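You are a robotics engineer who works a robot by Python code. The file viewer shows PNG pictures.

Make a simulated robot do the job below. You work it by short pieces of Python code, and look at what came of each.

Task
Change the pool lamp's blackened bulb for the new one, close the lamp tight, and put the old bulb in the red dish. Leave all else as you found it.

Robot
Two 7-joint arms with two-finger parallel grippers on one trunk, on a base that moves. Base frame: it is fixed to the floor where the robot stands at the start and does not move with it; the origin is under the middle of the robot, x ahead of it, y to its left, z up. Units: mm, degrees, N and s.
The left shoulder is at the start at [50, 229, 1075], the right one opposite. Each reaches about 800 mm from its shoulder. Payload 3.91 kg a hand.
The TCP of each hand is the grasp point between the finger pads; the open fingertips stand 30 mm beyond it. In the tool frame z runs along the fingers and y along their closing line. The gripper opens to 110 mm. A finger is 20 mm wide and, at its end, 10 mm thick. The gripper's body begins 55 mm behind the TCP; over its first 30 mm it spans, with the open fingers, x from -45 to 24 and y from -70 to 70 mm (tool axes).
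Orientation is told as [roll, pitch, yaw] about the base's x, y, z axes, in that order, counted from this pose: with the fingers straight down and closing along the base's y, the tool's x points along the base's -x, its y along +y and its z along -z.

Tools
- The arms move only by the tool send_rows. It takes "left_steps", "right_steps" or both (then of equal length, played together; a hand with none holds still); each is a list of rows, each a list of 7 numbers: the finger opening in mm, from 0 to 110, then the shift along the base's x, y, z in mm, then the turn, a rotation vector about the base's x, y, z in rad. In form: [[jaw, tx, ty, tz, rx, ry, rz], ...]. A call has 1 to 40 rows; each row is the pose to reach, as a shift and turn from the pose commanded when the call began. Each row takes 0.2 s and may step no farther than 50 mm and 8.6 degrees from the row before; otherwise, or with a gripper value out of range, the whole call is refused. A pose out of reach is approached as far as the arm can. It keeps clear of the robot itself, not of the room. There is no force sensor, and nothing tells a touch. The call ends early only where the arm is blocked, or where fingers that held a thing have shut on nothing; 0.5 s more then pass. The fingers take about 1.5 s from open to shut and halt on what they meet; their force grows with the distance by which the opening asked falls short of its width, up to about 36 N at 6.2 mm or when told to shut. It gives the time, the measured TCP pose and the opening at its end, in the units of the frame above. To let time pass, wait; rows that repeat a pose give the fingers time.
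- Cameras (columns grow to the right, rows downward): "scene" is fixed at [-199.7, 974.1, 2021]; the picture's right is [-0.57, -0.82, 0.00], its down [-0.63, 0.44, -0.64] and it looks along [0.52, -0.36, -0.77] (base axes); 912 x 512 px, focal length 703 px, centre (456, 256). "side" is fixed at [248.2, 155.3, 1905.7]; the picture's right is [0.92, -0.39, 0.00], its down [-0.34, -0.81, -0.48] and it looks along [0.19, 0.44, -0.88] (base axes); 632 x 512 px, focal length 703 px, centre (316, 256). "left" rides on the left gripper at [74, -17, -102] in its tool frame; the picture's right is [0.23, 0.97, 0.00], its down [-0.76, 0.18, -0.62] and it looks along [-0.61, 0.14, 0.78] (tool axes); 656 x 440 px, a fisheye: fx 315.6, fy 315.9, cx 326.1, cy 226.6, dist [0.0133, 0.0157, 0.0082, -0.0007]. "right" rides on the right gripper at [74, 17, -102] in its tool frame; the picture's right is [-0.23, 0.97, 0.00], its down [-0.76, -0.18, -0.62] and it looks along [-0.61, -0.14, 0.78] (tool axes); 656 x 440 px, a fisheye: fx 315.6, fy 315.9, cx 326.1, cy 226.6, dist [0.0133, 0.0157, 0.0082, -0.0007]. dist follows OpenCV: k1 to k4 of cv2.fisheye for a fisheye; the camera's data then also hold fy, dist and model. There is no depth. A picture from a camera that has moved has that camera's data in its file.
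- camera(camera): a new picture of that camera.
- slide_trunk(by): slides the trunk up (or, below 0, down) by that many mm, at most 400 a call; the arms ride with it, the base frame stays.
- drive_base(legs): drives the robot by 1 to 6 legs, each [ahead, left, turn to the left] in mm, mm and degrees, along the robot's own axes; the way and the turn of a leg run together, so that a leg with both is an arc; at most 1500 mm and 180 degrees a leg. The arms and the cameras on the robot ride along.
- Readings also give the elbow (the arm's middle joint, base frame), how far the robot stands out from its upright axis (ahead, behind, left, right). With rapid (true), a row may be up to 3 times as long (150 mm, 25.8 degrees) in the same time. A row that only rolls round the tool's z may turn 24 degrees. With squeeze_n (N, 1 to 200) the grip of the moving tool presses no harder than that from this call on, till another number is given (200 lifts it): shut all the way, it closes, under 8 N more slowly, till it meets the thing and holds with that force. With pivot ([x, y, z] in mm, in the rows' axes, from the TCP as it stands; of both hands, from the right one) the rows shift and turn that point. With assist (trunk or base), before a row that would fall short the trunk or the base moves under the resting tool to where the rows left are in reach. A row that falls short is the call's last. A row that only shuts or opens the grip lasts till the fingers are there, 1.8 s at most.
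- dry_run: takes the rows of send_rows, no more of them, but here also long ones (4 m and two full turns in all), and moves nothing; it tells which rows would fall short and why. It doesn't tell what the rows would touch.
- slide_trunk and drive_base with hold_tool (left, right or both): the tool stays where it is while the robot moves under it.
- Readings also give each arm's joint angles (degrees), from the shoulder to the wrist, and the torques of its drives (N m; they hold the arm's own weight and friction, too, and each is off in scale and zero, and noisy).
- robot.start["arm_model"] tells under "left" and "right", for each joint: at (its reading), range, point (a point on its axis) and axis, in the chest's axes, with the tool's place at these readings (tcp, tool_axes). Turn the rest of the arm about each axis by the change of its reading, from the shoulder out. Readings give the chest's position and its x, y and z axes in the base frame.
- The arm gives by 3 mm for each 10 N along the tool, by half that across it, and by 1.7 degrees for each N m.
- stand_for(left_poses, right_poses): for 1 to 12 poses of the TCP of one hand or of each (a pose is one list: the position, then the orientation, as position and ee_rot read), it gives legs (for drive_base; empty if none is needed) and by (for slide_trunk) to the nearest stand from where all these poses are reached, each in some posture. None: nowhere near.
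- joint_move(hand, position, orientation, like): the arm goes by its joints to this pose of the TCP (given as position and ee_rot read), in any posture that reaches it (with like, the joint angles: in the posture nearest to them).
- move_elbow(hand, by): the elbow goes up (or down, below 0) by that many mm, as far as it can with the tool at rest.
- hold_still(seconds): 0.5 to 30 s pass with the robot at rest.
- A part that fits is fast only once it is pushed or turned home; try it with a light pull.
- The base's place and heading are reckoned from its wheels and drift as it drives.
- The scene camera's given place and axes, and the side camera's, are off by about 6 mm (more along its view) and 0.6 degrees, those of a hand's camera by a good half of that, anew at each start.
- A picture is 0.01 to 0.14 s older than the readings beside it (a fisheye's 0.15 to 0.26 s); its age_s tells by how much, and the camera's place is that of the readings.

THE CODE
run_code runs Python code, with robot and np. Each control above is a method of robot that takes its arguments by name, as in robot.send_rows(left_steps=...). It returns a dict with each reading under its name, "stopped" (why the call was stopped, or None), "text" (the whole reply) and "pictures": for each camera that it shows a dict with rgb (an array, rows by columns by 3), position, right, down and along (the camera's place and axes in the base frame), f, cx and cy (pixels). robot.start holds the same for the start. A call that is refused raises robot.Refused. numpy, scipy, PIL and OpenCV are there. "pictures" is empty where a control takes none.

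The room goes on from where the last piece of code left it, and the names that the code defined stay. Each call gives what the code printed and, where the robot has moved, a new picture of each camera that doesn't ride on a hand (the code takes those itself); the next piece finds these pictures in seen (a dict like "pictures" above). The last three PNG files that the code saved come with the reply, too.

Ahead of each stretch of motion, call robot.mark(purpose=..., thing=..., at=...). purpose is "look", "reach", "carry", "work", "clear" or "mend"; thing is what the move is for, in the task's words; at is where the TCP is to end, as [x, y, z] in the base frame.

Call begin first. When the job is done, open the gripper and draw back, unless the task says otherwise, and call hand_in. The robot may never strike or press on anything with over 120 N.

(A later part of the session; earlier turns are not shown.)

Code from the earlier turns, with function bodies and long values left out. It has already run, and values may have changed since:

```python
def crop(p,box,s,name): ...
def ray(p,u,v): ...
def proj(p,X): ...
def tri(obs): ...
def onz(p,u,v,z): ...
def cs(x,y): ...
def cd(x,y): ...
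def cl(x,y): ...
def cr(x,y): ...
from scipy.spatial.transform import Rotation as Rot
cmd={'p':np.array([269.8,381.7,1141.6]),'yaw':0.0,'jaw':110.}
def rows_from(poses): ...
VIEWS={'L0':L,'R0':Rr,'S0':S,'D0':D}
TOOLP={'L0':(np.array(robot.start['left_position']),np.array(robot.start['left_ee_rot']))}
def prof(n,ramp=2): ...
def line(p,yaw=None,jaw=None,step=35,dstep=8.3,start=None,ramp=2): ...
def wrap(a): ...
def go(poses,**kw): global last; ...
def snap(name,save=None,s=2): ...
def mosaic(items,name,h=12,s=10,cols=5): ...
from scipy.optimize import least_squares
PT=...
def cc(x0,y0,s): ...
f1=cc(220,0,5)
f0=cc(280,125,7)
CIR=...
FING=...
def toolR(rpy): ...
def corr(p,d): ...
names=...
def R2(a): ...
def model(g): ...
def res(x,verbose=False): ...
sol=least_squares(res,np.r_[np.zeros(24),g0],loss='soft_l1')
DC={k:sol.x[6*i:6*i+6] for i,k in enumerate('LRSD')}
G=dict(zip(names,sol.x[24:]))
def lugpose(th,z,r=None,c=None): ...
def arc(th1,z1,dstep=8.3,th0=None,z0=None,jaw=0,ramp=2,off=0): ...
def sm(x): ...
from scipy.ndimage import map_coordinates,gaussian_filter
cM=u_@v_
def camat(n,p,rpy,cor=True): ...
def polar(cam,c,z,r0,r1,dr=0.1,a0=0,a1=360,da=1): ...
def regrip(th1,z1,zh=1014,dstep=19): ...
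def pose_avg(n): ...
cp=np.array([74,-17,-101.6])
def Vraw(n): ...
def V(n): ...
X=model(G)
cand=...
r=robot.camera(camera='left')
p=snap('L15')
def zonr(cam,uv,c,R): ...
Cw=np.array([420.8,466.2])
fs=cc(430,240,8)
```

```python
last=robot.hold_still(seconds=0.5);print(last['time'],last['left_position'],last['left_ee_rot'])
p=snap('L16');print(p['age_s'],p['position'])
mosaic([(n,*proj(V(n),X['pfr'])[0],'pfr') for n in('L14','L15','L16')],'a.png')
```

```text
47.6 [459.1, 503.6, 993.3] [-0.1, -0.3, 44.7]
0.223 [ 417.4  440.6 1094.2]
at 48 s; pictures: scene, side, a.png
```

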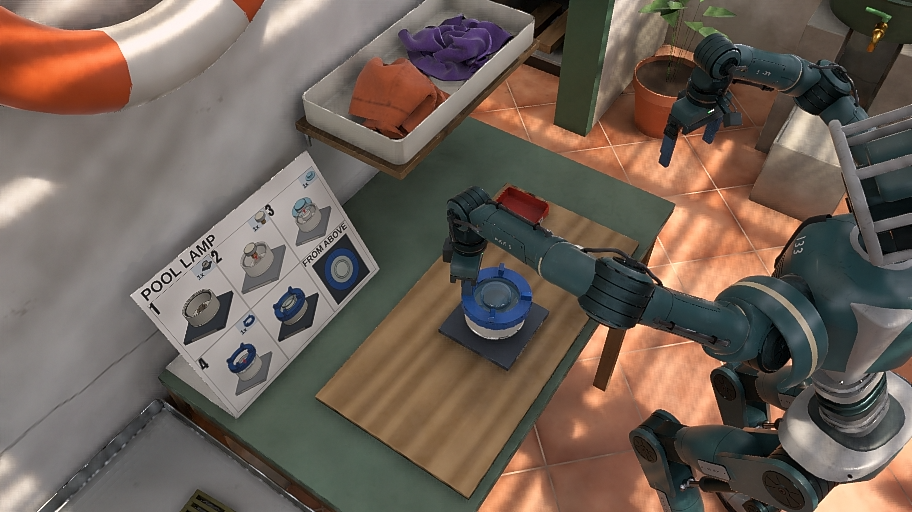

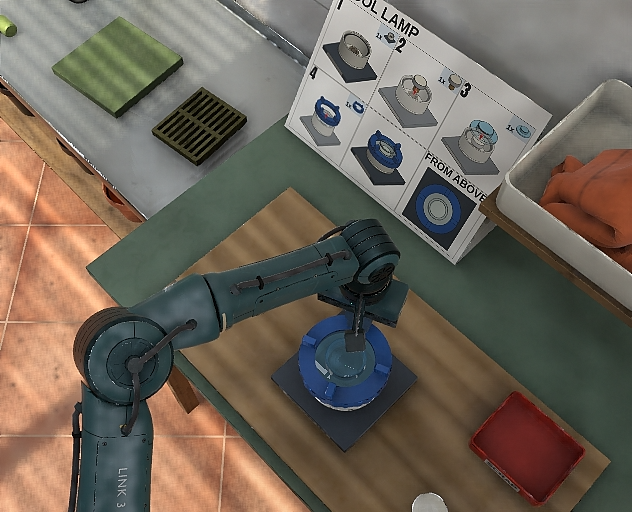

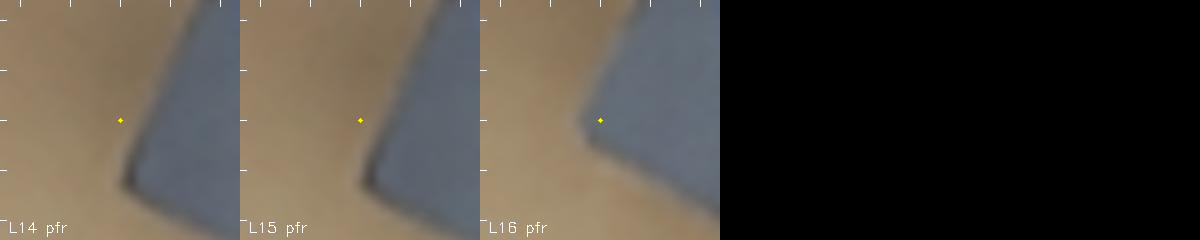

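```python
add={('L2','pnl'):(215,134.2),('L2','bnl'):(18,165.2),('L2','bnr'):(583.3,270),('L3','pnl'):(186,78.8),('L3','pfr'):(518.6,36.8),('L4','pnr'):(204.3,118),('L5','pfr'):(191.6,93.6),('L5','pnl'):(516.2,20.5),('L6','pfl'):(180,31.8),('L7','pnl'):(192,24.6),('L7','pfr'):(490.5,77.8),('L9','pnr'):(182.2,52),('L9','bnr'):(38.3,215.2),('L11','pfl'):(190.6,83.8),('L11','bfl'):(57.6,224.2),('L13','pnr'):(195.2,93.6),('L14','pfr'):(193,83.8)}
for (v,k),uv in add.items():PT[k][v]=uv
PT['pfr']['L16']=tuple(proj(V('L16'),X['pfr'])[0]+[-2.4,1.6])
f2=cc(0,0,2)
PT['lug3']['L2']=f2(438,78);PT['lug1']['L2']=f2(993,222)
def edgepts(cam,c,z,R,angs,w=2.0,chan=None,sign=0):
    im=cam['rgb'].astype(float);g=gaussian_filter(chan(im),0.6);out=[]
    for a in np.radians(angs):
        rr=np.arange(R-w,R+w,0.05);uv=proj(cam,np.c_[c[0]+rr*np.cos(a),c[1]+rr*np.sin(a),np.full(len(rr),z)])
        if uv[:,1].min()<2 or uv[:,0].min()<2 or uv[:,0].max()>im.shape[1]-3:continue
        s=map_coordinates(g,[uv[:,1],uv[:,0]],order=3);d=np.gradient(s);d=np.abs(d) if sign==0 else d*sign
        i=np.argmax(d)
        if 2<i<len(rr)-3:out.append(tuple(uv[i]))
    return out
an=-158.5+np.r_[np.arange(-110,-99,5),np.arange(-75,-20,6),np.arange(25,76,6),np.arange(105,130,6)]
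CIR['Ro']['L2']=edgepts(V('L2'),Cw,949.1,65.3,an,2.5,lambda im:im[...,2]-im[...,0],-1)
CIR['Ri']['L2']=edgepts(V('L2'),Cw,949.1,42.5,an,2.0,lambda im:im[...,2],1)
LV=['L0','L1','L2','L3','L4','L5','L6','L7','L9','L11','L13','L14','L16']
static=['L0','L2','L16']
def poseview(n,e):
    p,R=pose_avg(n);lag=e[6]
    if n=='L1':
        p=p+(TOOLP['L0'][0]-p)*lag/158.4;R=Rot.from_euler('z',lag,degrees=True).as_matrix()@R
    elif n=='L7': p=p+[0,0,lag*3]
    elif n not in static:
        Z=Rot.from_euler('z',-lag,degrees=True).as_matrix();c3=np.r_[Cw,0];p=c3+Z@(p-c3);R=Z@R
    p=p+e[:3];R=Rot.from_rotvec(np.radians(e[3:6])).as_matrix()@R
    q=dict(VIEWS[n]);q['position']=p+R@cp;q['right'],q['down'],q['along']=(R@cM).T;return q
NG=len(names)
def res(x,verbose=False):
    d={k:x[6*i:6*i+6] for i,k in enumerate('LRSD')};g=dict(zip(names,x[24:24+NG]));X=model(g);E=x[24+NG:].reshape(-1,7)
    W={n:corr(VIEWS[n],d[n[0]]) for n in('S0','S1','D0','D1','R0')};out=[]
    for n,e in zip(LV,E):
        W[n]=corr(poseview(n,e),d['L']);out+=list(e[:3]/.5)+list(e[3:6]/.15)+[(e[6]-1.2)/1.0]
    for k,o in PT.items():
        for v,uv in o.items():
            e=proj(W[v],X[k])[0]-uv;out+=list(e/0.5)
            if verbose and np.abs(e).max()>0.8:print(k,v,e.round(1))
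    for k,o in CIR.items():
        for v,pts in o.items():
            for uv in pts:
                Q=onz(W[v],*uv,g['rz']);e=(np.hypot(Q[0]-g['cx'],Q[1]-g['cy'])-g[k])*315/np.linalg.norm(Q-W[v]['position']);out.append(e/0.9)
    cam=corr(camat('L0',[0,0,0],[0,0,0],False),d['L'])
    for (sx,y),uv in FING:
        er=proj(cam,toolR([0,0,0])@[sx*g['fw'],y,30])[0]-uv;out+=list(er/1.0)
        if verbose:print('fing',er.round(1),end=' ')
    for k in 'LRSD':
        s=(3.5,.35) if k in 'LR' else (7,.6);out+=list(d[k][:3]/s[0])+list(d[k][3:]/s[1])
    return np.array(out)
x0=np.r_[sol.x[:24+NG],np.tile([0,0,0,0,0,0,1.2],len(LV))]
sol=least_squares(res,x0,loss='soft_l1',max_nfev=15);res(sol.x,True)
sd=np.sqrt(np.diag(np.linalg.inv(sol.jac.T@sol.jac)))
DC={k:sol.x[6*i:6*i+6] for i,k in enumerate('LRSD')};G=dict(zip(names,sol.x[24:24+NG]));EV=dict(zip(LV,sol.x[24+NG:].reshape(-1,7)))
print({k:v.round(2) for k,v in DC.items()});print({k:(round(float(v),1),round(float(s),1)) for (k,v),s in zip(G.items(),sd[24:])});print({k:v.round(1).tolist() for k,v in EV.items()})
def V(n):return corr(poseview(n,EV[n]) if n in EV else Vraw(n),DC[n[0]])
Cw2=np.array([G['cx'],G['cy']])
print('skirt bottom L0',zonr(V('L0'),f0(635,353),Cw2,G['Ro']),zonr(V('L0'),f0(520,365),Cw2,G['Ro']),'top',zonr(V('L0'),f0(740,435),Cw2,G['Ro']))
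```

```text
bnr L2 [-1.3 -0.2]
fing [0.7 0.6] fing [1.1 1. ] fing [-0.8 -0. ] fing [-0.7  0.7] fing [1.7 1.1] fing [-1.3 -0.2] fing [-1.2 -0.2] {'L': array([-2.81,  0.77,  4.39,  0.19, -0.24, -0.02]), 'R': array([ 0.59,  1.16, -2.09,  0.02,  0.07,  0.19]), 'S': array([-0.1 , -4.47,  6.38,  0.28, -0.38, -0.14]), 'D': array([ 0.69, -1.23,  1.23, -0.02, -0.22,  0.09])}
{'cx': (421.4, 0.3), 'cy': (466.4, 0.2), 'ang': (21.8, 0.2), 'pa': (79.0, 0.3), 'pz': (876.0, 0.9), 'bx': (447.5, 0.5), 'by': (455.0, 0.5), 'bang': (21.8, 0.1), 'bw': (169.4, 0.6), 'bl': (339.7, 1.0), 'bz': (859.1, 1.0), 't1x': (463.5, 2.0), 't1y': (-84.5, 2.7), 't2x': (100.0, 1.5), 't2y': (824.7, 2.8), 'tz': (845.7, 2.5), 'Ro': (65.5, 0.3), 'Ri': (42.6, 0.2), 'rz': (950.1, 0.8), 'rl': (54.6, 0.2), 'lz': (964.4, 0.8), 'lang': (-158.3, 0.2), 'fw': (9.6, 0.3)}
{'L0': [0.1, -0.1, 0.2, -0.1, -0.0, -0.1, 1.2], 'L1': [0.7, 1.1, -0.2, -0.0, -0.0, 0.0, 0.3], 'L2': [0.4, 0.0, 0.1, 0.0, -0.0, -0.0, 1.2], 'L3': [-0.2, -0.1, 0.2, 0.0, 0.0, 0.0, 0.5], 'L4': [0.0, 0.1, -0.1, 0.0, -0.0, -0.0, 1.3], 'L5': [0.1, -0.0, 0.1, -0.0, -0.0, 0.0, 1.0], 'L6': [-0.1, -0.3, -0.1, -0.1, 0.0, -0.0, 1.6], 'L7': [-0.2, -0.4, -0.0, -0.1, 0.0, 0.1, 1.2], 'L9': [-0.3, 0.4, -0.1, 0.1, 0.0, 0.0, 0.7], 'L11': [0.1, 0.0, 0.1, 0.1, -0.0, -0.0, 1.7], 'L13': [-0.1, 0.0, -0.0, 0.0, 0.0, -0.0, 2.0], 'L14': [-0.1, -0.1, -0.0, -0.0, 0.0, -0.0, 2.5], 'L16': [-0.3, -0.2, -0.1, -0.0, 0.1, -0.1, 1.2]}
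skirt bottom L0 [358.2 449.3 926.9] [365.7 432.  925.3] top [356.  462.9 950.8]
at 48 s; pictures: none, as the robot has not moved
```

```python
BIAS=np.array([1.1,-0.4,0.5])
def path(pts,yaw=None,jaw=None,vmax=40,v0=6,v1=2,acc=9,rad=30,dstep=8.3,ywin=(0,1),start=None,jwin=0):
    p0,y0,j0=start if start is not None else (cmd['p'],cmd['yaw'],cmd['jaw'])
    yaw=y0 if yaw is None else yaw;jaw=j0 if jaw is None else jaw
    Q=[np.array(p0,float)]+[np.array(p,float) for p in pts];D_=[Q[0]]
    for i in range(1,len(Q)-1):
        a,b=Q[i-1]-Q[i],Q[i+1]-Q[i];la,lb=np.linalg.norm(a),np.linalg.norm(b)
        rr=rad[i-1] if isinstance(rad,list) else (rad,rad)
        A=Q[i]+a/la*min(rr[0],la*(.5 if i>1 else 1));B=Q[i]+b/lb*min(rr[1],lb*(.5 if i<len(Q)-2 else 1))
        for t in np.linspace(0,1,15):D_.append((1-t)**2*A+2*t*(1-t)*Q[i]+t*t*B)
    D_.append(Q[-1]);D_=np.array(D_);s=np.r_[0,np.cumsum(np.linalg.norm(np.diff(D_,axis=0),axis=1))];Lt=s[-1]
    ss=np.linspace(0,Lt,2001);yf=lambda x:y0+(yaw-y0)*sm((x/Lt-ywin[0])/(ywin[1]-ywin[0]))
    dy=np.abs(np.gradient(yf(ss),ss));v=np.minimum(vmax,dstep/np.maximum(dy,1e-9));ds=ss[1]
    v[0]=min(v[0],v0*.5);v[-1]=min(v[-1],v1*.5)
    for i in range(1,len(v)):v[i]=min(v[i],np.sqrt(v[i-1]**2+2*acc*ds),v0*.5+ss[i]*.8)
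    for i in range(len(v)-2,-1,-1):v[i]=min(v[i],np.sqrt(v[i+1]**2+2*acc*ds),v1*.5+(Lt-ss[i])*.8)
    T=np.r_[0,np.cumsum(ds/((v[1:]+v[:-1])/2))];n=int(np.ceil(T[-1]))
    sk=np.interp(np.arange(1,n+1)*T[-1]/n,T,ss)
    return [(np.array([np.interp(k,s,D_[:,j]) for j in range(3)]),float(yf(k)),jaw if k/Lt>=jwin else j0) for k in sk]
RC=np.array([415.,672.])
t=lugpose(45,913.6,c=RC);p0=cmd['p']
ps=path([np.r_[p0[:2],1058],np.r_[p0[:2]*.35+t[:2]*.65,1050],np.r_[t[:2],975],t],rad=[(25,40),(40,40),(40,30)],v0=4,acc=7)
for p in ps:print(p[0].round(0),end=' ')
robot.mark(purpose='carry',thing="pool lamp's ring",at=t.tolist())
r=go(ps);snap('L17','a.png');
```

```text
[459. 505. 995.] [ 459.  505. 1001.] [ 459.  505. 1013.] [ 459.  505. 1032.] [ 459.  516. 1052.] [ 458.  547. 1055.] [ 457.  584. 1053.] [ 456.  622. 1049.] [ 455.  655. 1031.] [ 454.  682. 1005.] [454. 701. 980.] [454. 710. 956.] [454. 711. 937.] [454. 711. 925.] [454. 711. 918.] [454. 711. 915.] [454. 711. 914.] t 50.2 pos [457.0, 664.4, 1024.5] err [  3.3 -46.3 110.9] rot [0.2, -0.1, 45.1] dyaw 0.1 jaw 9.1 stopped None
   q [-64.1, 132.5, 21.5, 10.6, 140.3, -99.0, 1.7] tau [13.29, 6.34, 1.15, -4.36, 0.0, -0.02, 0.21]
at 50 s; pictures: scene, side, a.png
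```

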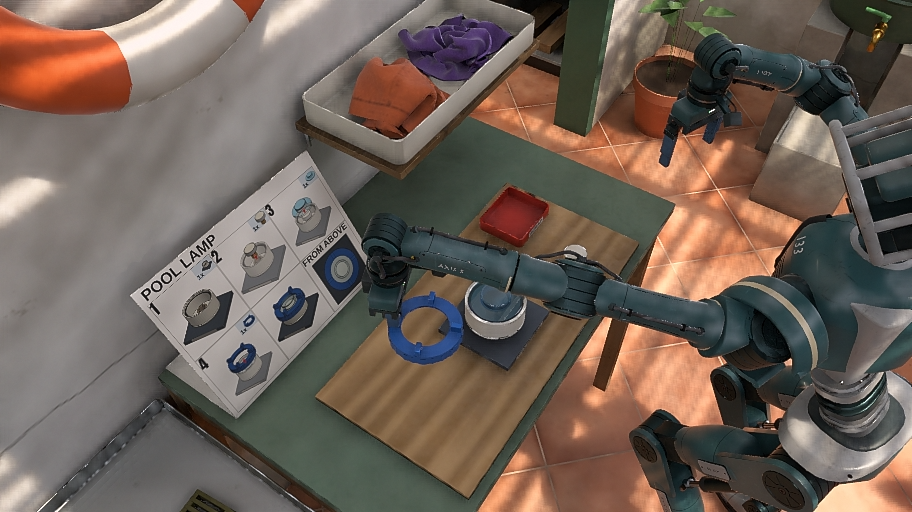

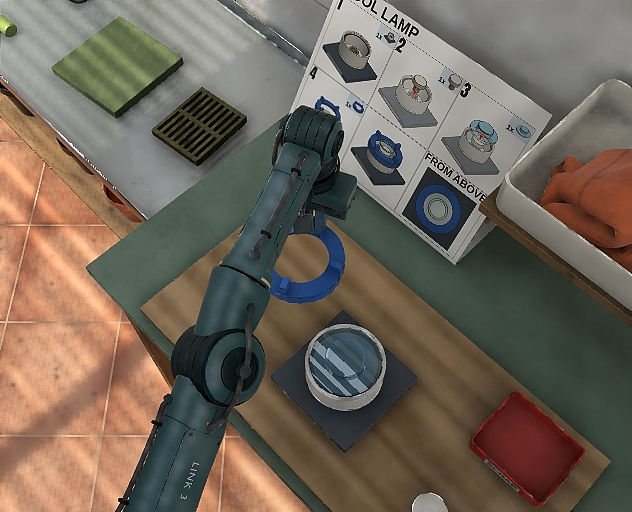

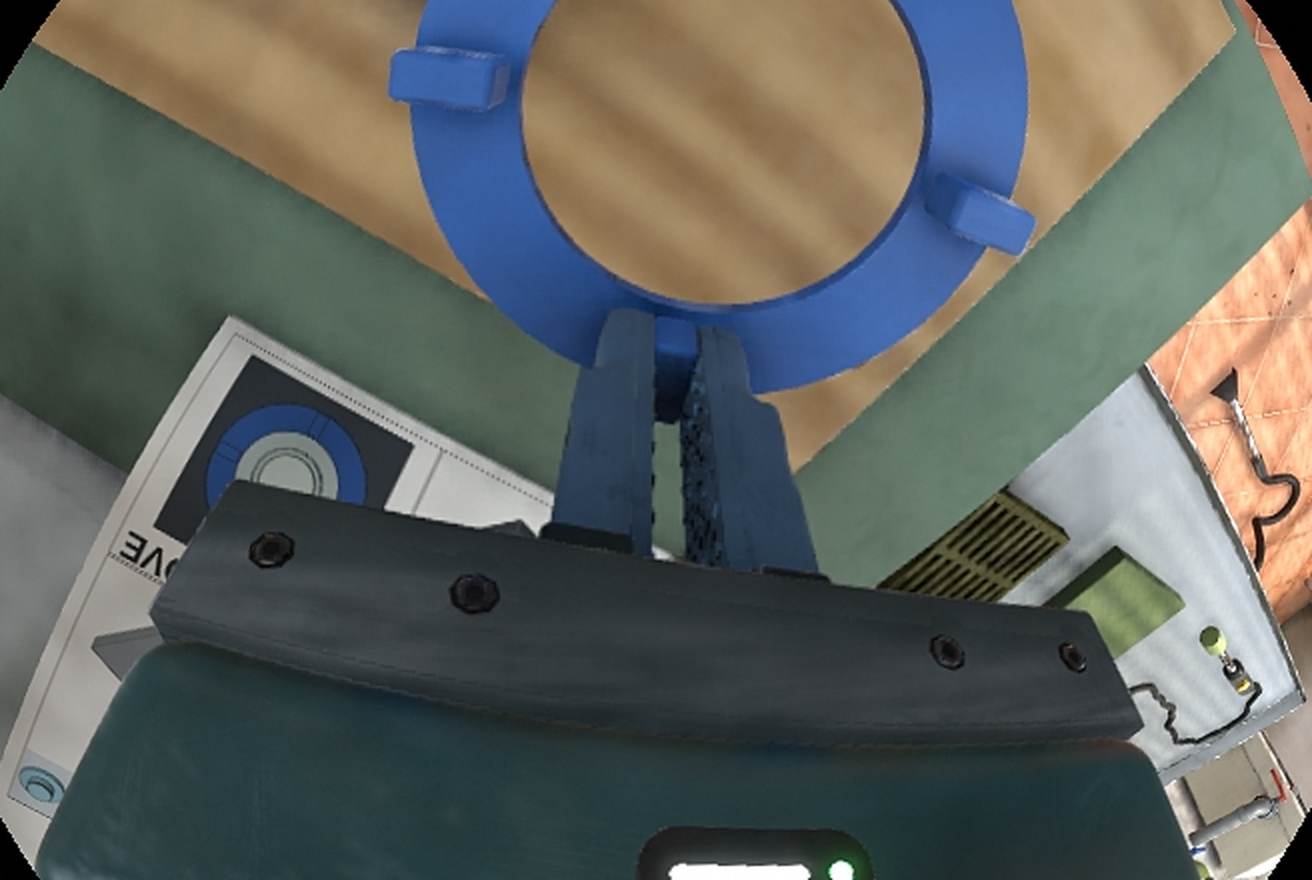

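```python
print(r['text'])
VIEWS['S17']=seen['scene'];VIEWS['D17']=seen['side']
print(pose_avg('L17')[0])
cmd['p']=pose_avg('L17')[0]-BIAS
RC=np.array([288.,612.])
t=lugpose(45,925,c=RC)
ps=path([np.r_[t[:2],985],t],rad=[(80,40)],v0=8,acc=8)
print(robot.dry_run(left_steps=rows_from(ps))['text'])
crop(VIEWS['D17'],(280,300,420,440),7,'b.png')
```

```text
time: 50.2
left_position: [457.0, 664.4, 1024.5]
left_ee_rot: [0.2, -0.1, 45.1]
left_gripper_width: 9.1
left_joint angles: [-64.1, 132.5, 21.5, 10.6, 140.3, -99.0, 1.7]
left_joint torques: [13.29, 6.34, 1.15, -4.36, 0.0, -0.02, 0.21]
left_elbow: [251.8, 451.5, 1155.3]
left hand out of reach, approached as far as the arm can: row 10 (row 10: joint 1 at its end (1 is at the shoulder); short by 26.0 mm and 0.0 degrees)
right_position: [415.8, 14.9, 1119.5]
right_ee_rot: [0.0, 0.0, 0.0]
right_gripper_width: 110.0
right_joint angles: [108.4, 6.5, -69.7, 78.2, -75.1, 114.8, -101.8]
right_joint torques: [14.05, 1.13, 5.64, -1.73, 0.19, -0.01, 0.08]
right_elbow: [341.9, -246.9, 1180.9]
left joints allow a turn about the tool's z of: [170.0, -170.0]
trunk travel left (down, up): [-295.0, 208.0]
robot x, y, heading: [-1.2, -2.1, 0.2]
stands out: [513.0, 295.0, 720.0, 312.0]
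chest position: [-0.0, -0.5, 1076.0]
chest axes: [[1.0, 0.0, -0.0002], [0.0, 1.0, -0.0001], [0.0002, 0.0001, 1.0]]
[ 456.82788481  664.42273823 1024.62022254]
every row is in reach
at 50 s; pictures: scene, side, b.png
```

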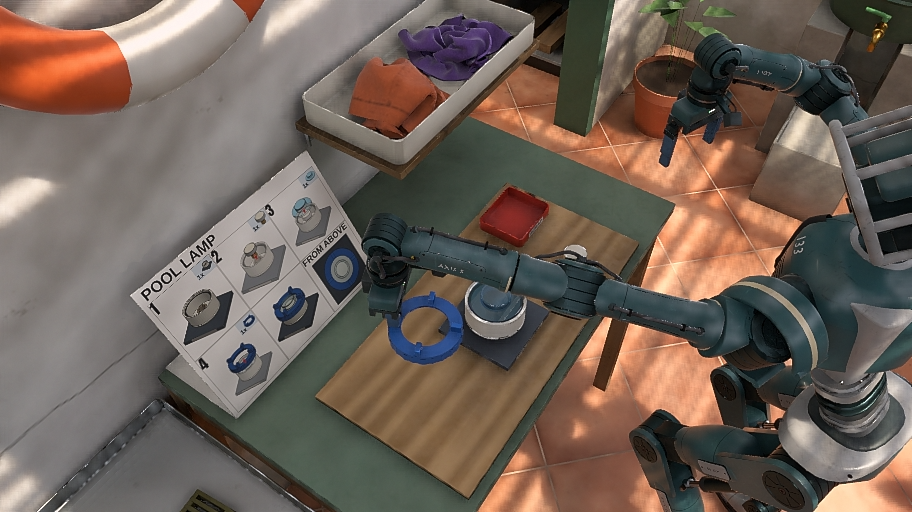

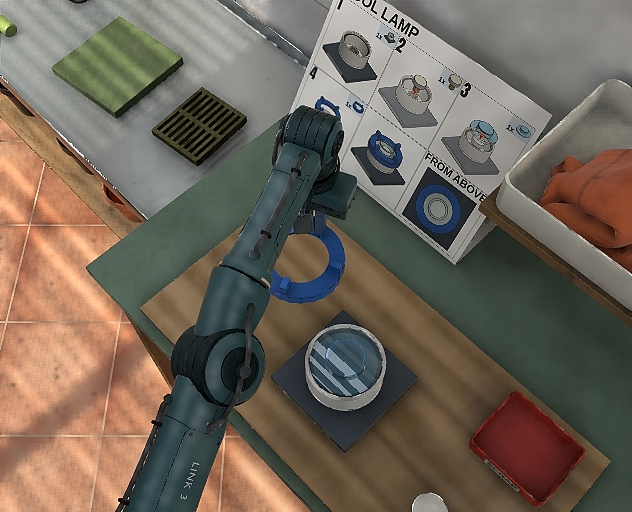

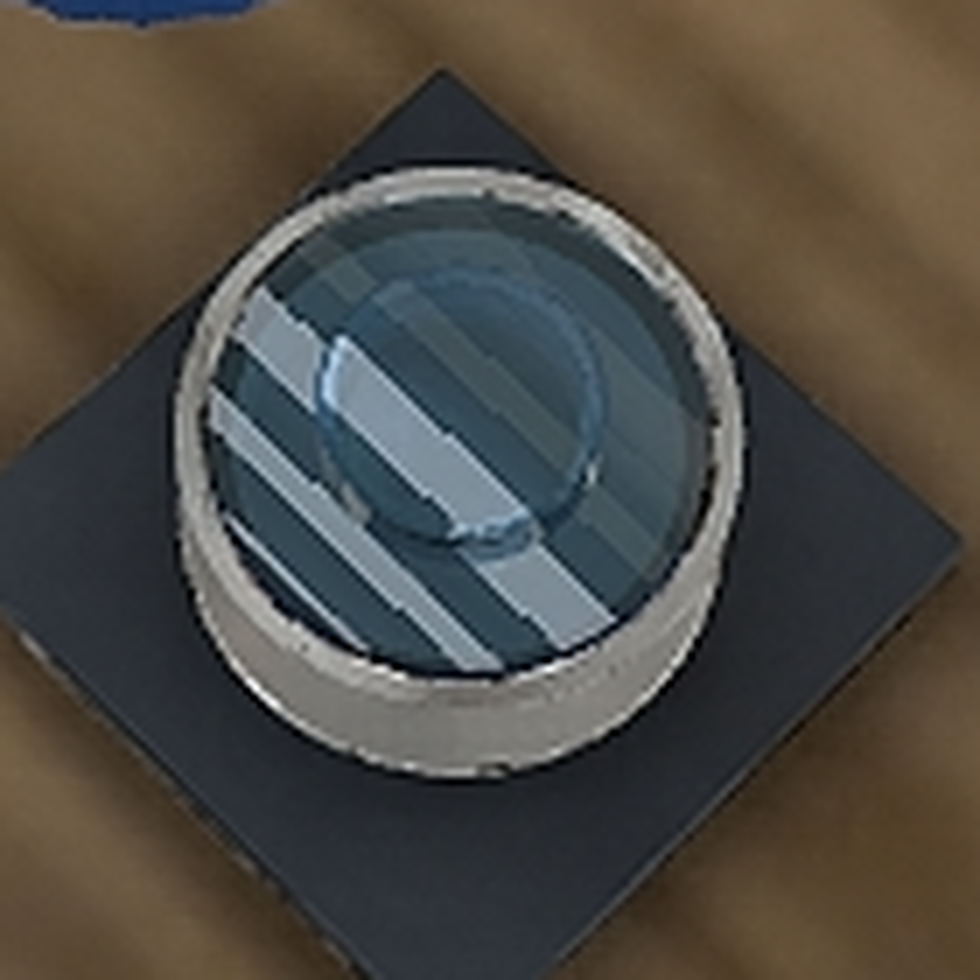

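```python
_go=go
def go(poses,**kw):
    d=robot.dry_run(left_steps=rows_from(poses))
    if 'every row is in reach' not in d['text']: raise RuntimeError(d['text'])
    r=_go(poses,**kw)
    if 'out of reach' in r['text'] or r['stopped']:
        cmd['p']=np.array(r['left_position'])-BIAS;cmd['yaw']+=wrap(r['left_ee_rot'][2]-cmd['yaw']);raise RuntimeError(r['text'])
    return r
t=lugpose(45,913.6,c=RC)
robot.mark(purpose='carry',thing="pool lamp's ring",at=t.tolist())
r=go(path([np.r_[t[:2],990],np.r_[t[:2],942]],rad=[(80,40)],v0=6,acc=8,v1=10))
if np.linalg.norm(np.array(r['left_position'])-BIAS-cmd['p'])>4: cmd['p']=np.array(r['left_position'])-BIAS
r=go(path([t],v0=12,acc=5));snap('L18','a.png');
```

```text
t 52.5 pos [326.3, 646.6, 938.7] err [-0.4 -4.1 -3.3] rot [0.2, 0.0, 45.1] dyaw 0.1 jaw 9.1 stopped None
   q [4.2, 112.3, -24.4, 76.5, 116.8, -77.5, 23.0] tau [6.11, 14.5, 5.66, -2.78, 0.05, 0.03, 0.11]
t 53.8 pos [328.1, 651.2, 916.1] err [1.4 0.5 2.5] rot [0.2, 0.0, 45.1] dyaw 0.1 jaw 9.1 stopped None
   q [2.8, 109.8, -24.3, 75.8, 115.1, -75.6, 23.0] tau [5.49, 14.45, 6.47, -2.79, 0.02, -0.04, 0.19]
at 54 s; pictures: scene, side, a.png
```

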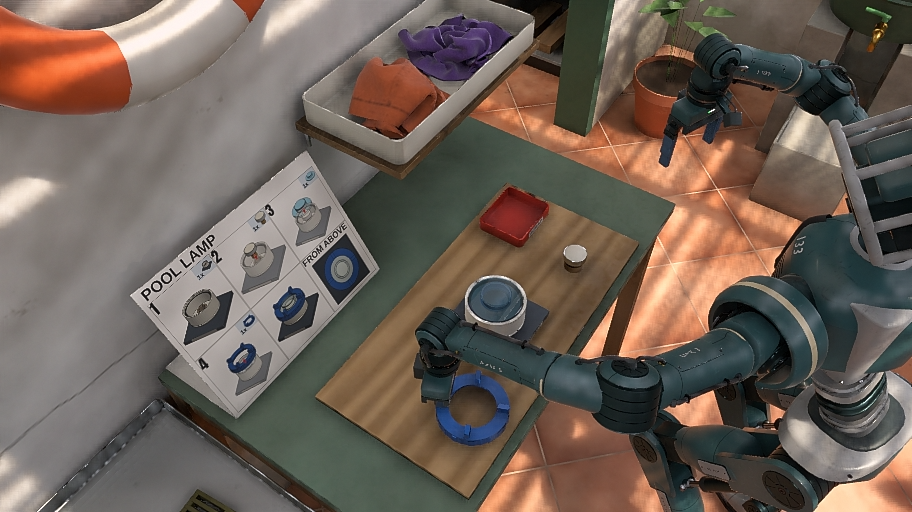

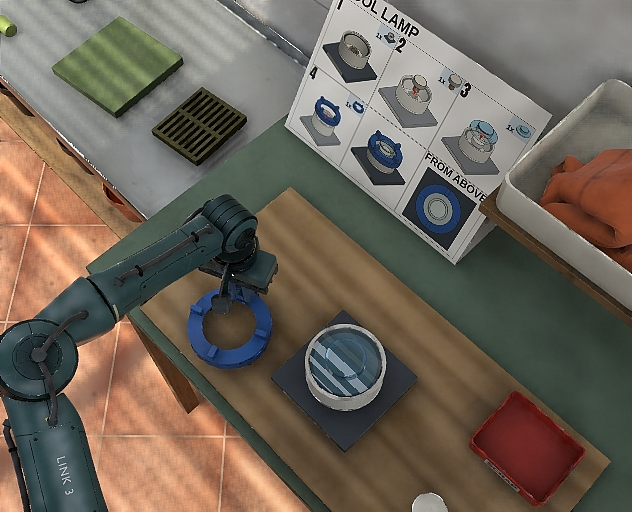

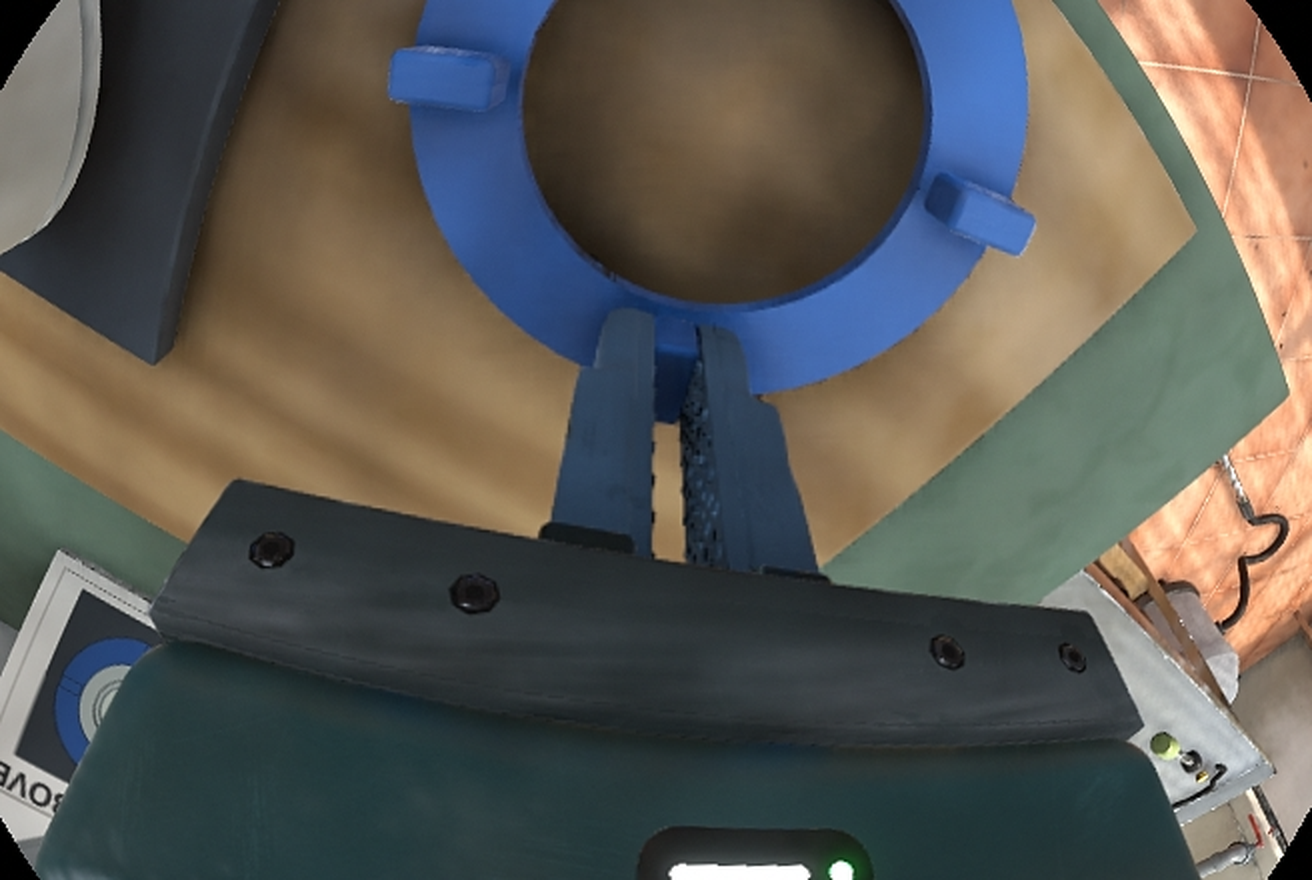

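```python
print(pose_avg('L18')[0])
r=go([(cmd['p']-[0,0,1.5],45,0),(cmd['p']-[0,0,3],45,0)]);snap('L19');print(pose_avg('L19')[0])
X=model(G)
mosaic([('L19',*proj(V('L19'),X[k])[0],k) for k in('pfl','bnl','tnl')]+[('L19',*proj(V('L19'),np.r_[X['pfl'][:2],G['bz']])[0],'pfl bottom')]+[(n,194,38,'lug') for n in('L18','L19')]+[(n,512,124,'lug') for n in('L18','L19')],'a.png',cols=4)
```

```text
[327.80319296 652.02621757 916.22124354]
t 54.6 pos [328.0, 652.5, 913.8] err [1.3 1.8 3.2] rot [0.1, 0.0, 45.2] dyaw 0.2 jaw 9.1 stopped None
   q [2.8, 109.5, -24.5, 75.7, 115.0, -75.4, 22.9] tau [5.49, 15.34, 6.55, -2.22, 0.01, -0.11, 0.22]
[328.4655446  652.49310556 913.88468047]
at 55 s; pictures: scene, side, a.png
```

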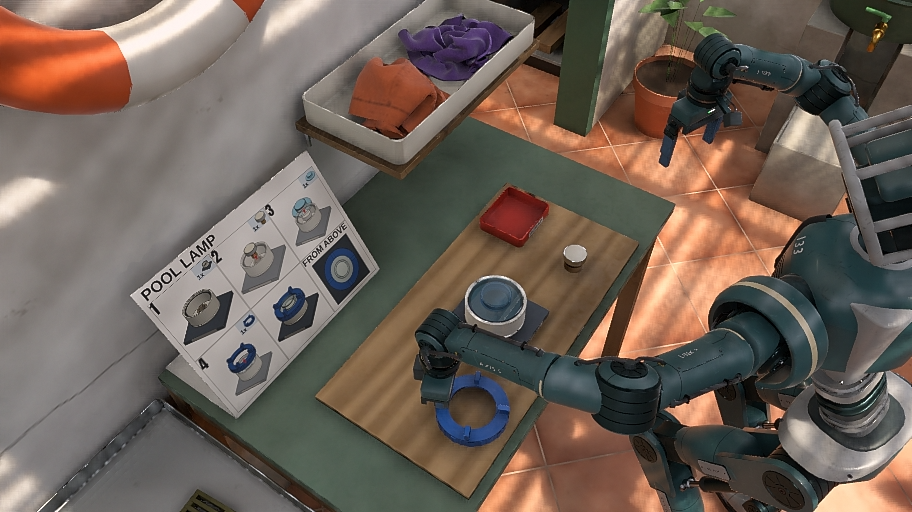

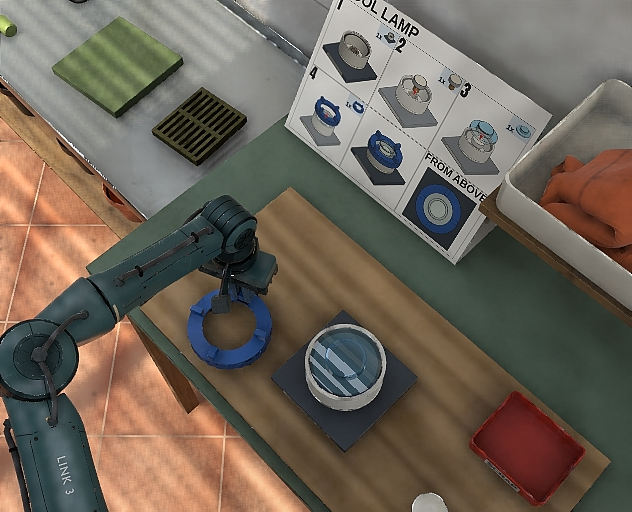

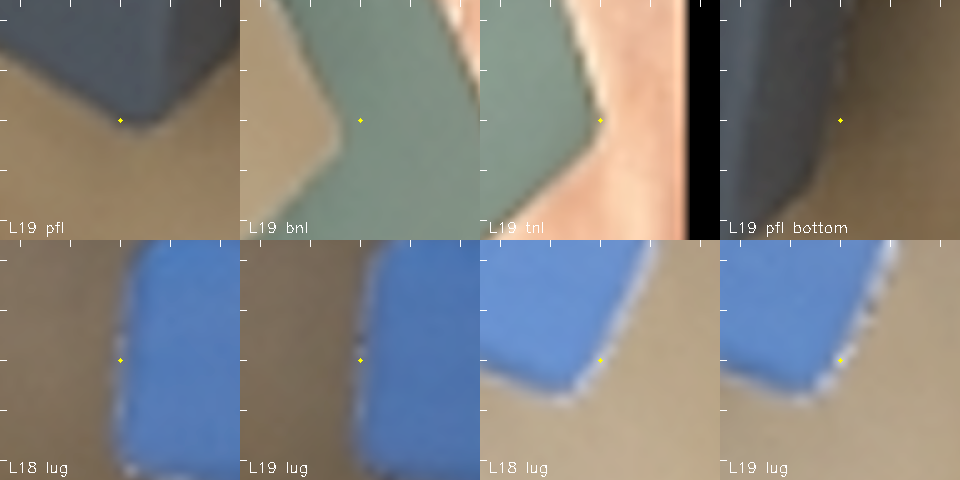

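```python
r=go([(cmd['p']-[0,0,2],45,0),(cmd['p']-[0,0,3.5],45,0)]);snap('L20');print(pose_avg('L20')[0])
```

```text
t 55.1 pos [328.1, 652.4, 913.8] err [1.4 1.7 6.7] rot [0.0, -0.1, 45.1] dyaw 0.1 jaw 9.1 stopped None
   q [2.7, 109.4, -24.3, 75.6, 114.9, -75.4, 22.8] tau [4.99, 11.85, 4.35, -1.74, -0.01, 0.33, 0.21]
[328.56028125 652.43076957 913.85297933]
at 55 s; pictures: scene, side
```

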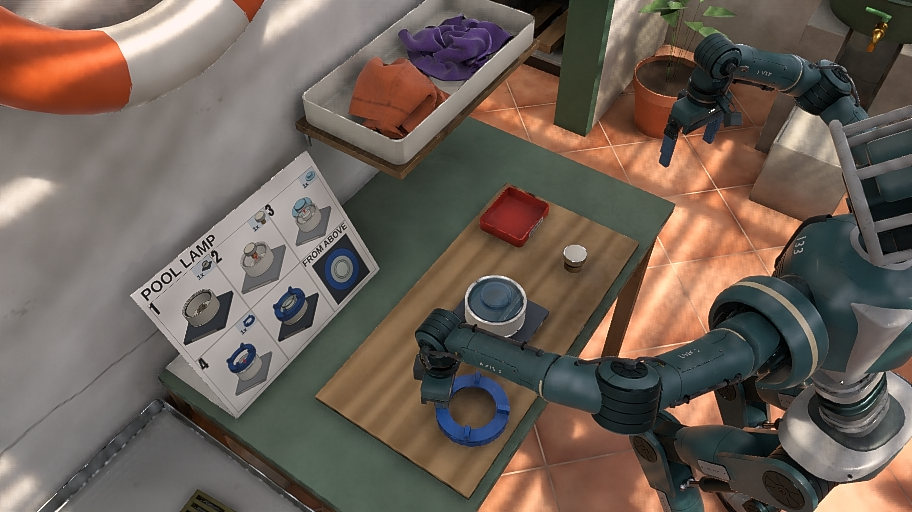

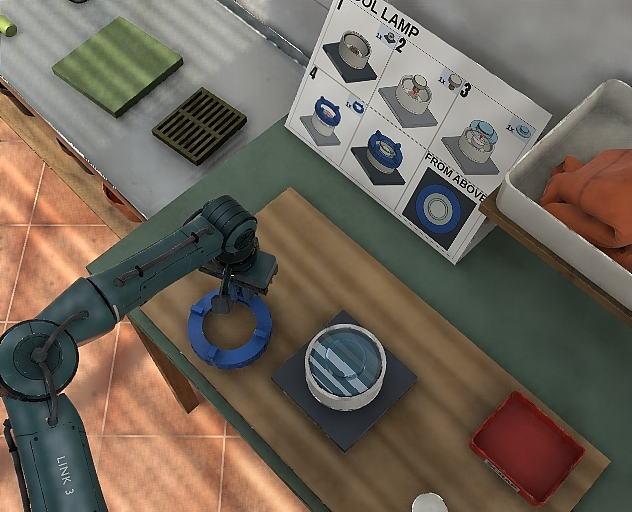

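```python
VIEWS['S20']=seen['scene'];VIEWS['D20']=seen['side']
cmd['p']=cmd['p']+[1.5,1.6,2.7];BIAS=np.zeros(3);C=np.array([421.4,466.3])
RC=np.array([328.5,652.45])-54.7*np.array([np.cos(np.pi/4),np.sin(np.pi/4)]);print('ring at',RC)
def fitcircle(obs,x0,fix=None):
    def f(x):
        o=[]
        for v,pts in obs.items():
            cam=V(v)
            for uv in pts:
                Q=onz(cam,*uv,x[2]);o.append((np.hypot(Q[0]-x[0],Q[1]-x[1])-x[3])*cam['f']/np.linalg.norm(Q-cam['position']))
        if fix:o+=[(x[i]-val)*20 for i,val in fix.items()]
        return o
    s=least_squares(f,x0,loss='soft_l1');return s.x.round(1),round(float(np.std(s.fun)),2)
fd=cc(280,300,7)
print('boss top',fitcircle({'L0':[f0(*a) for a in[(468,770),(803,745),(630,660),(520,690),(750,680),(500,860),(775,850)]],'L1':[f1(*a) for a in[(430,200),(700,500),(1002,230),(490,390),(900,430)]],'D17':[fd(*a) for a in[(318,400),(605,400),(460,266),(460,540)]]},[421,466,958,29]))
crop(VIEWS['S20'],(450,230,600,350),9,'a.png')
crop(VIEWS['L2'],(520,155,620,250),9,'b.png');crop(VIEWS['L9'],(70,155,170,250),9,'c.png')
```

```text
ring at [289.82125907 613.77125907]
boss top (array([421.3, 466.3, 959.2,  28.7]), 0.55)
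at 55 s; pictures: a.png, b.png, c.png
```

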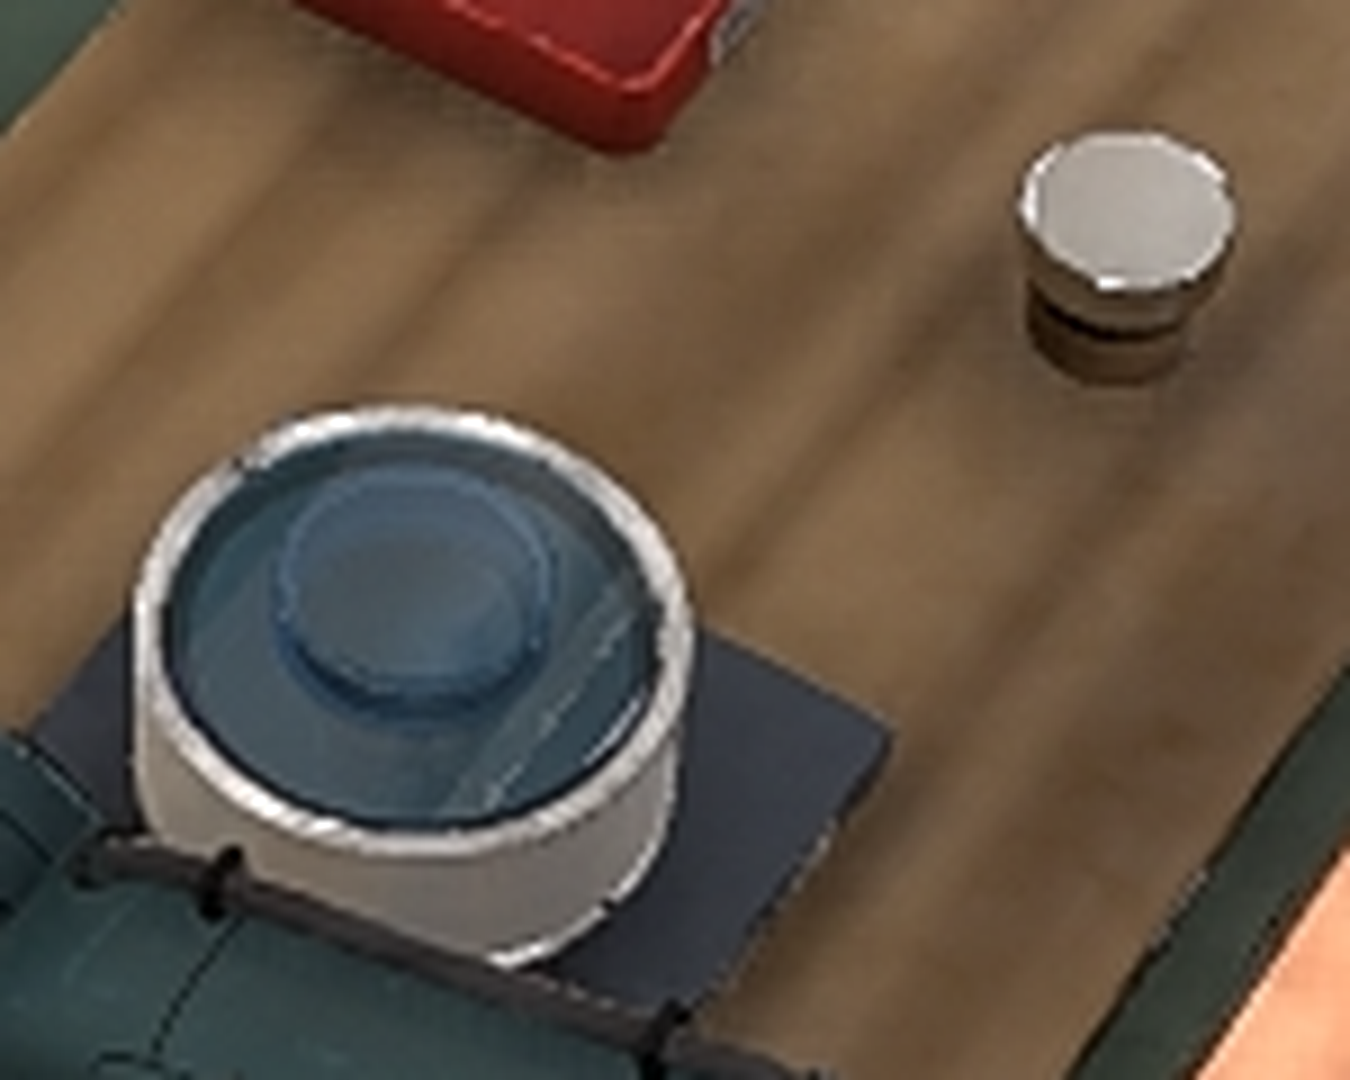

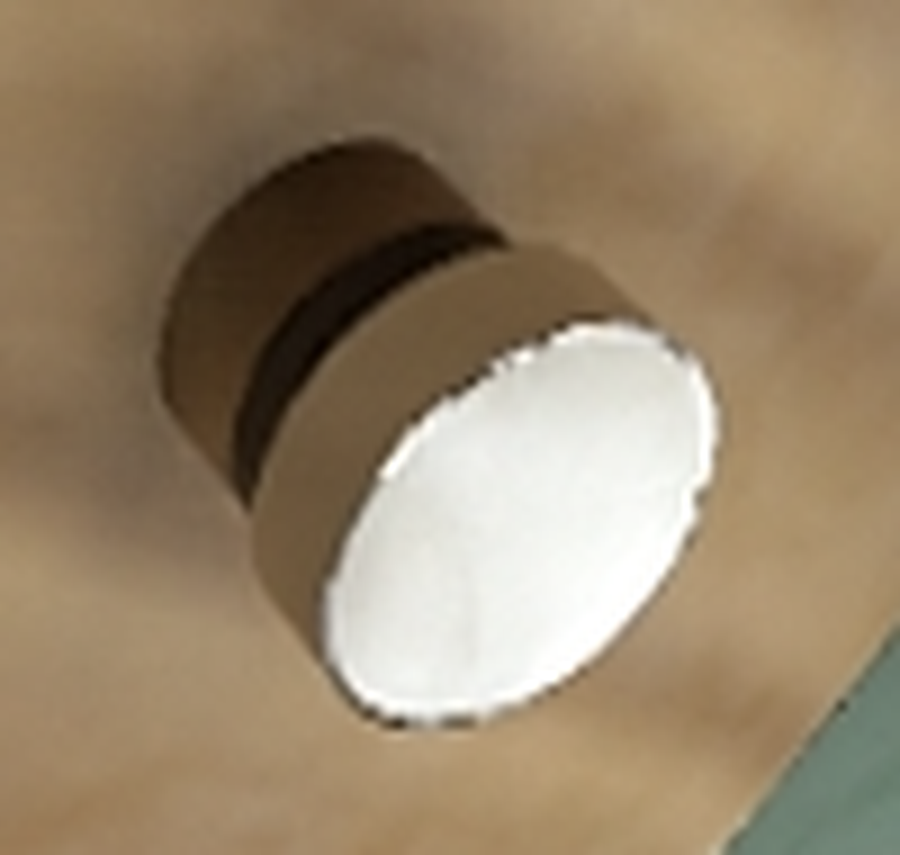

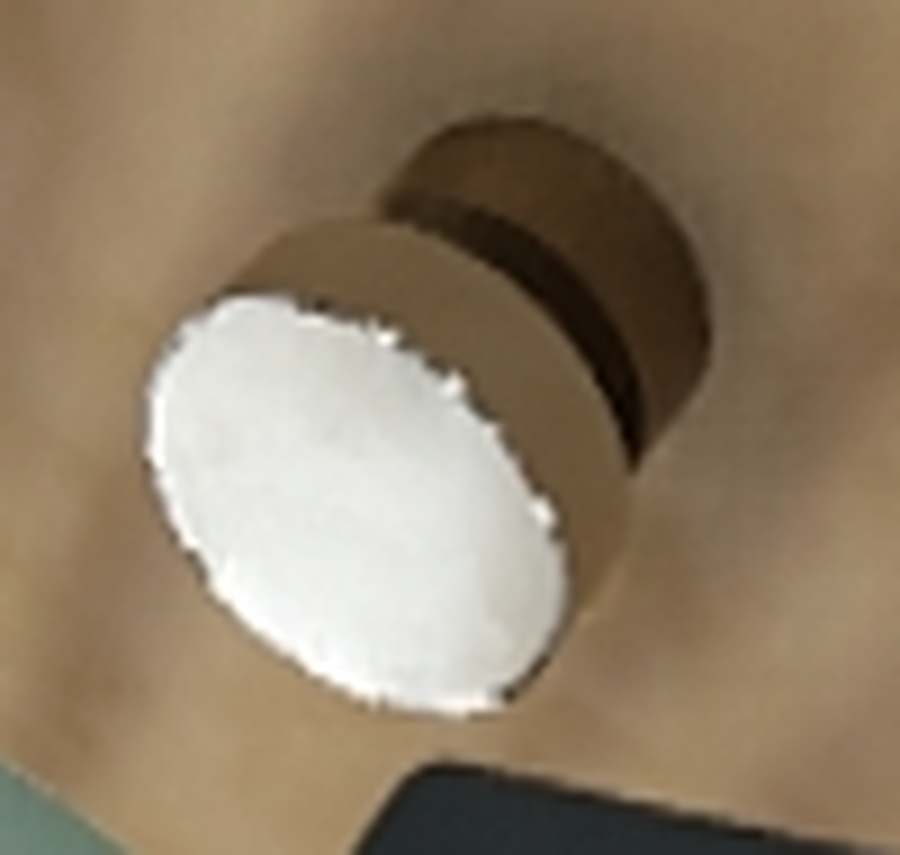

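```python
fs2=cc(450,230,9);fb2=cc(520,155,9);fb9=cc(70,155,9);fb3=cc(440,210,9);fr0=cc(480,0,7)
print('rim outer',fitcircle({'D17':[fd(*a) for a in[(174,430),(743,430),(450,166),(258,240),(660,245)]],'S20':[fs2(*a) for a in[(131,625),(693,625),(410,405),(410,858),(215,468),(610,465)]]},[421,466,940,58]))
print('rim inner',fitcircle({'D17':[fd(*a) for a in[(203,430),(716,430),(450,193),(460,682)]],'S20':[fs2(*a) for a in[(160,625),(664,625),(410,432),(410,832)]]},[421,466,940,52]))
print('boss foot',zonr(V('L0'),f0(700,606),C,29),zonr(V('L0'),f0(560,612),C,29),zonr(V('S20'),fs2(410,722),C,29),zonr(V('S20'),fs2(410,690),C,29))
print('new bulb top',fitcircle({'L2':[fb2(*a) for a in[(322,630),(430,728),(600,645),(722,430),(600,320),(420,418)]],'L9':[fb9(*a) for a in[(143,430),(250,292),(430,372),(568,580),(470,716),(260,640)]],'L3':[fb3(*a) for a in[(307,630),(430,738),(640,660),(741,500),(620,408),(400,500)]],'S20':[fs2(*a) for a in[(1018,210),(1237,210),(1130,130),(1125,292)]],'R0':[fr0(*a) for a in[(200,600),(445,575),(330,455),(305,743)]]},[450,240,900,23]))
```

```text
rim outer (array([420.9, 466.2, 943.7,  59. ]), 0.33)
rim inner (array([421.2, 466.4, 942.4,  52.8]), 0.19)
boss foot [392.6 469.5 944.3] [399.6 447.2 943.8] [398.4 484.  948.4] [398.7 484.3 959.7]
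new bulb top (array([447.8, 239.8, 901.3,  24.4]), 0.57)
at 55 s; pictures: none, as the robot has not moved
```

```python
NB=np.array([447.8,239.8])
p0=np.r_[cmd['p'][:2],913.5]
robot.mark(purpose='clear',thing="pool lamp's ring",at=p0.tolist())
go([(p0,45,0),(p0,45,28)])
robot.mark(purpose='reach',thing="pool lamp's lens",at=[*C,977.3])
ps=path([np.r_[p0[:2],1015],np.r_[C,1022],np.r_[C,977.3]],jaw=80,rad=[(75,70),(50,25)],v0=10,acc=10,jwin=0.07,v1=1.5)
for p in ps:print(p[0].round(0),p[2],end=' ')
r=go(ps);snap('L21','a.png');print(pose_avg('L21')[0]-cmd['p'])
```

```text
t 55.8 pos [328.2, 652.3, 913.7] err [0.  0.  0.2] rot [-0.1, -0.1, 45.1] dyaw 0.1 jaw 28.1 stopped None
   q [2.9, 109.4, -24.5, 75.7, 114.9, -75.4, 22.9] tau [5.12, 14.99, 6.3, -2.53, 0.03, 0.01, 0.18]
[328. 652. 921.] 28.0 [328. 652. 937.] 80 [329. 651. 962.] 80 [335. 639. 994.] 80 [ 350.  609. 1014.] 80 [ 367.  574. 1018.] 80 [ 385.  539. 1019.] 80 [ 402.  504. 1020.] 80 [ 416.  477. 1015.] 80 [421. 466. 998.] 80 [421. 466. 986.] 80 [421. 466. 981.] 80 [421. 466. 978.] 80 [421. 466. 977.] 80 t 58.9 pos [420.2, 466.6, 977.8] err [-1.2  0.3  0.5] rot [0.0, -0.2, 45.1] dyaw 0.1 jaw 79.4 stopped None
   q [-18.9, 127.9, 3.4, 92.9, 126.5, -72.0, 49.7] tau [9.68, 8.78, 5.29, -3.49, -0.01, 0.08, 0.18]
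[-0.35517689  0.66690213  0.19820834]
at 59 s; pictures: scene, side, a.png
```

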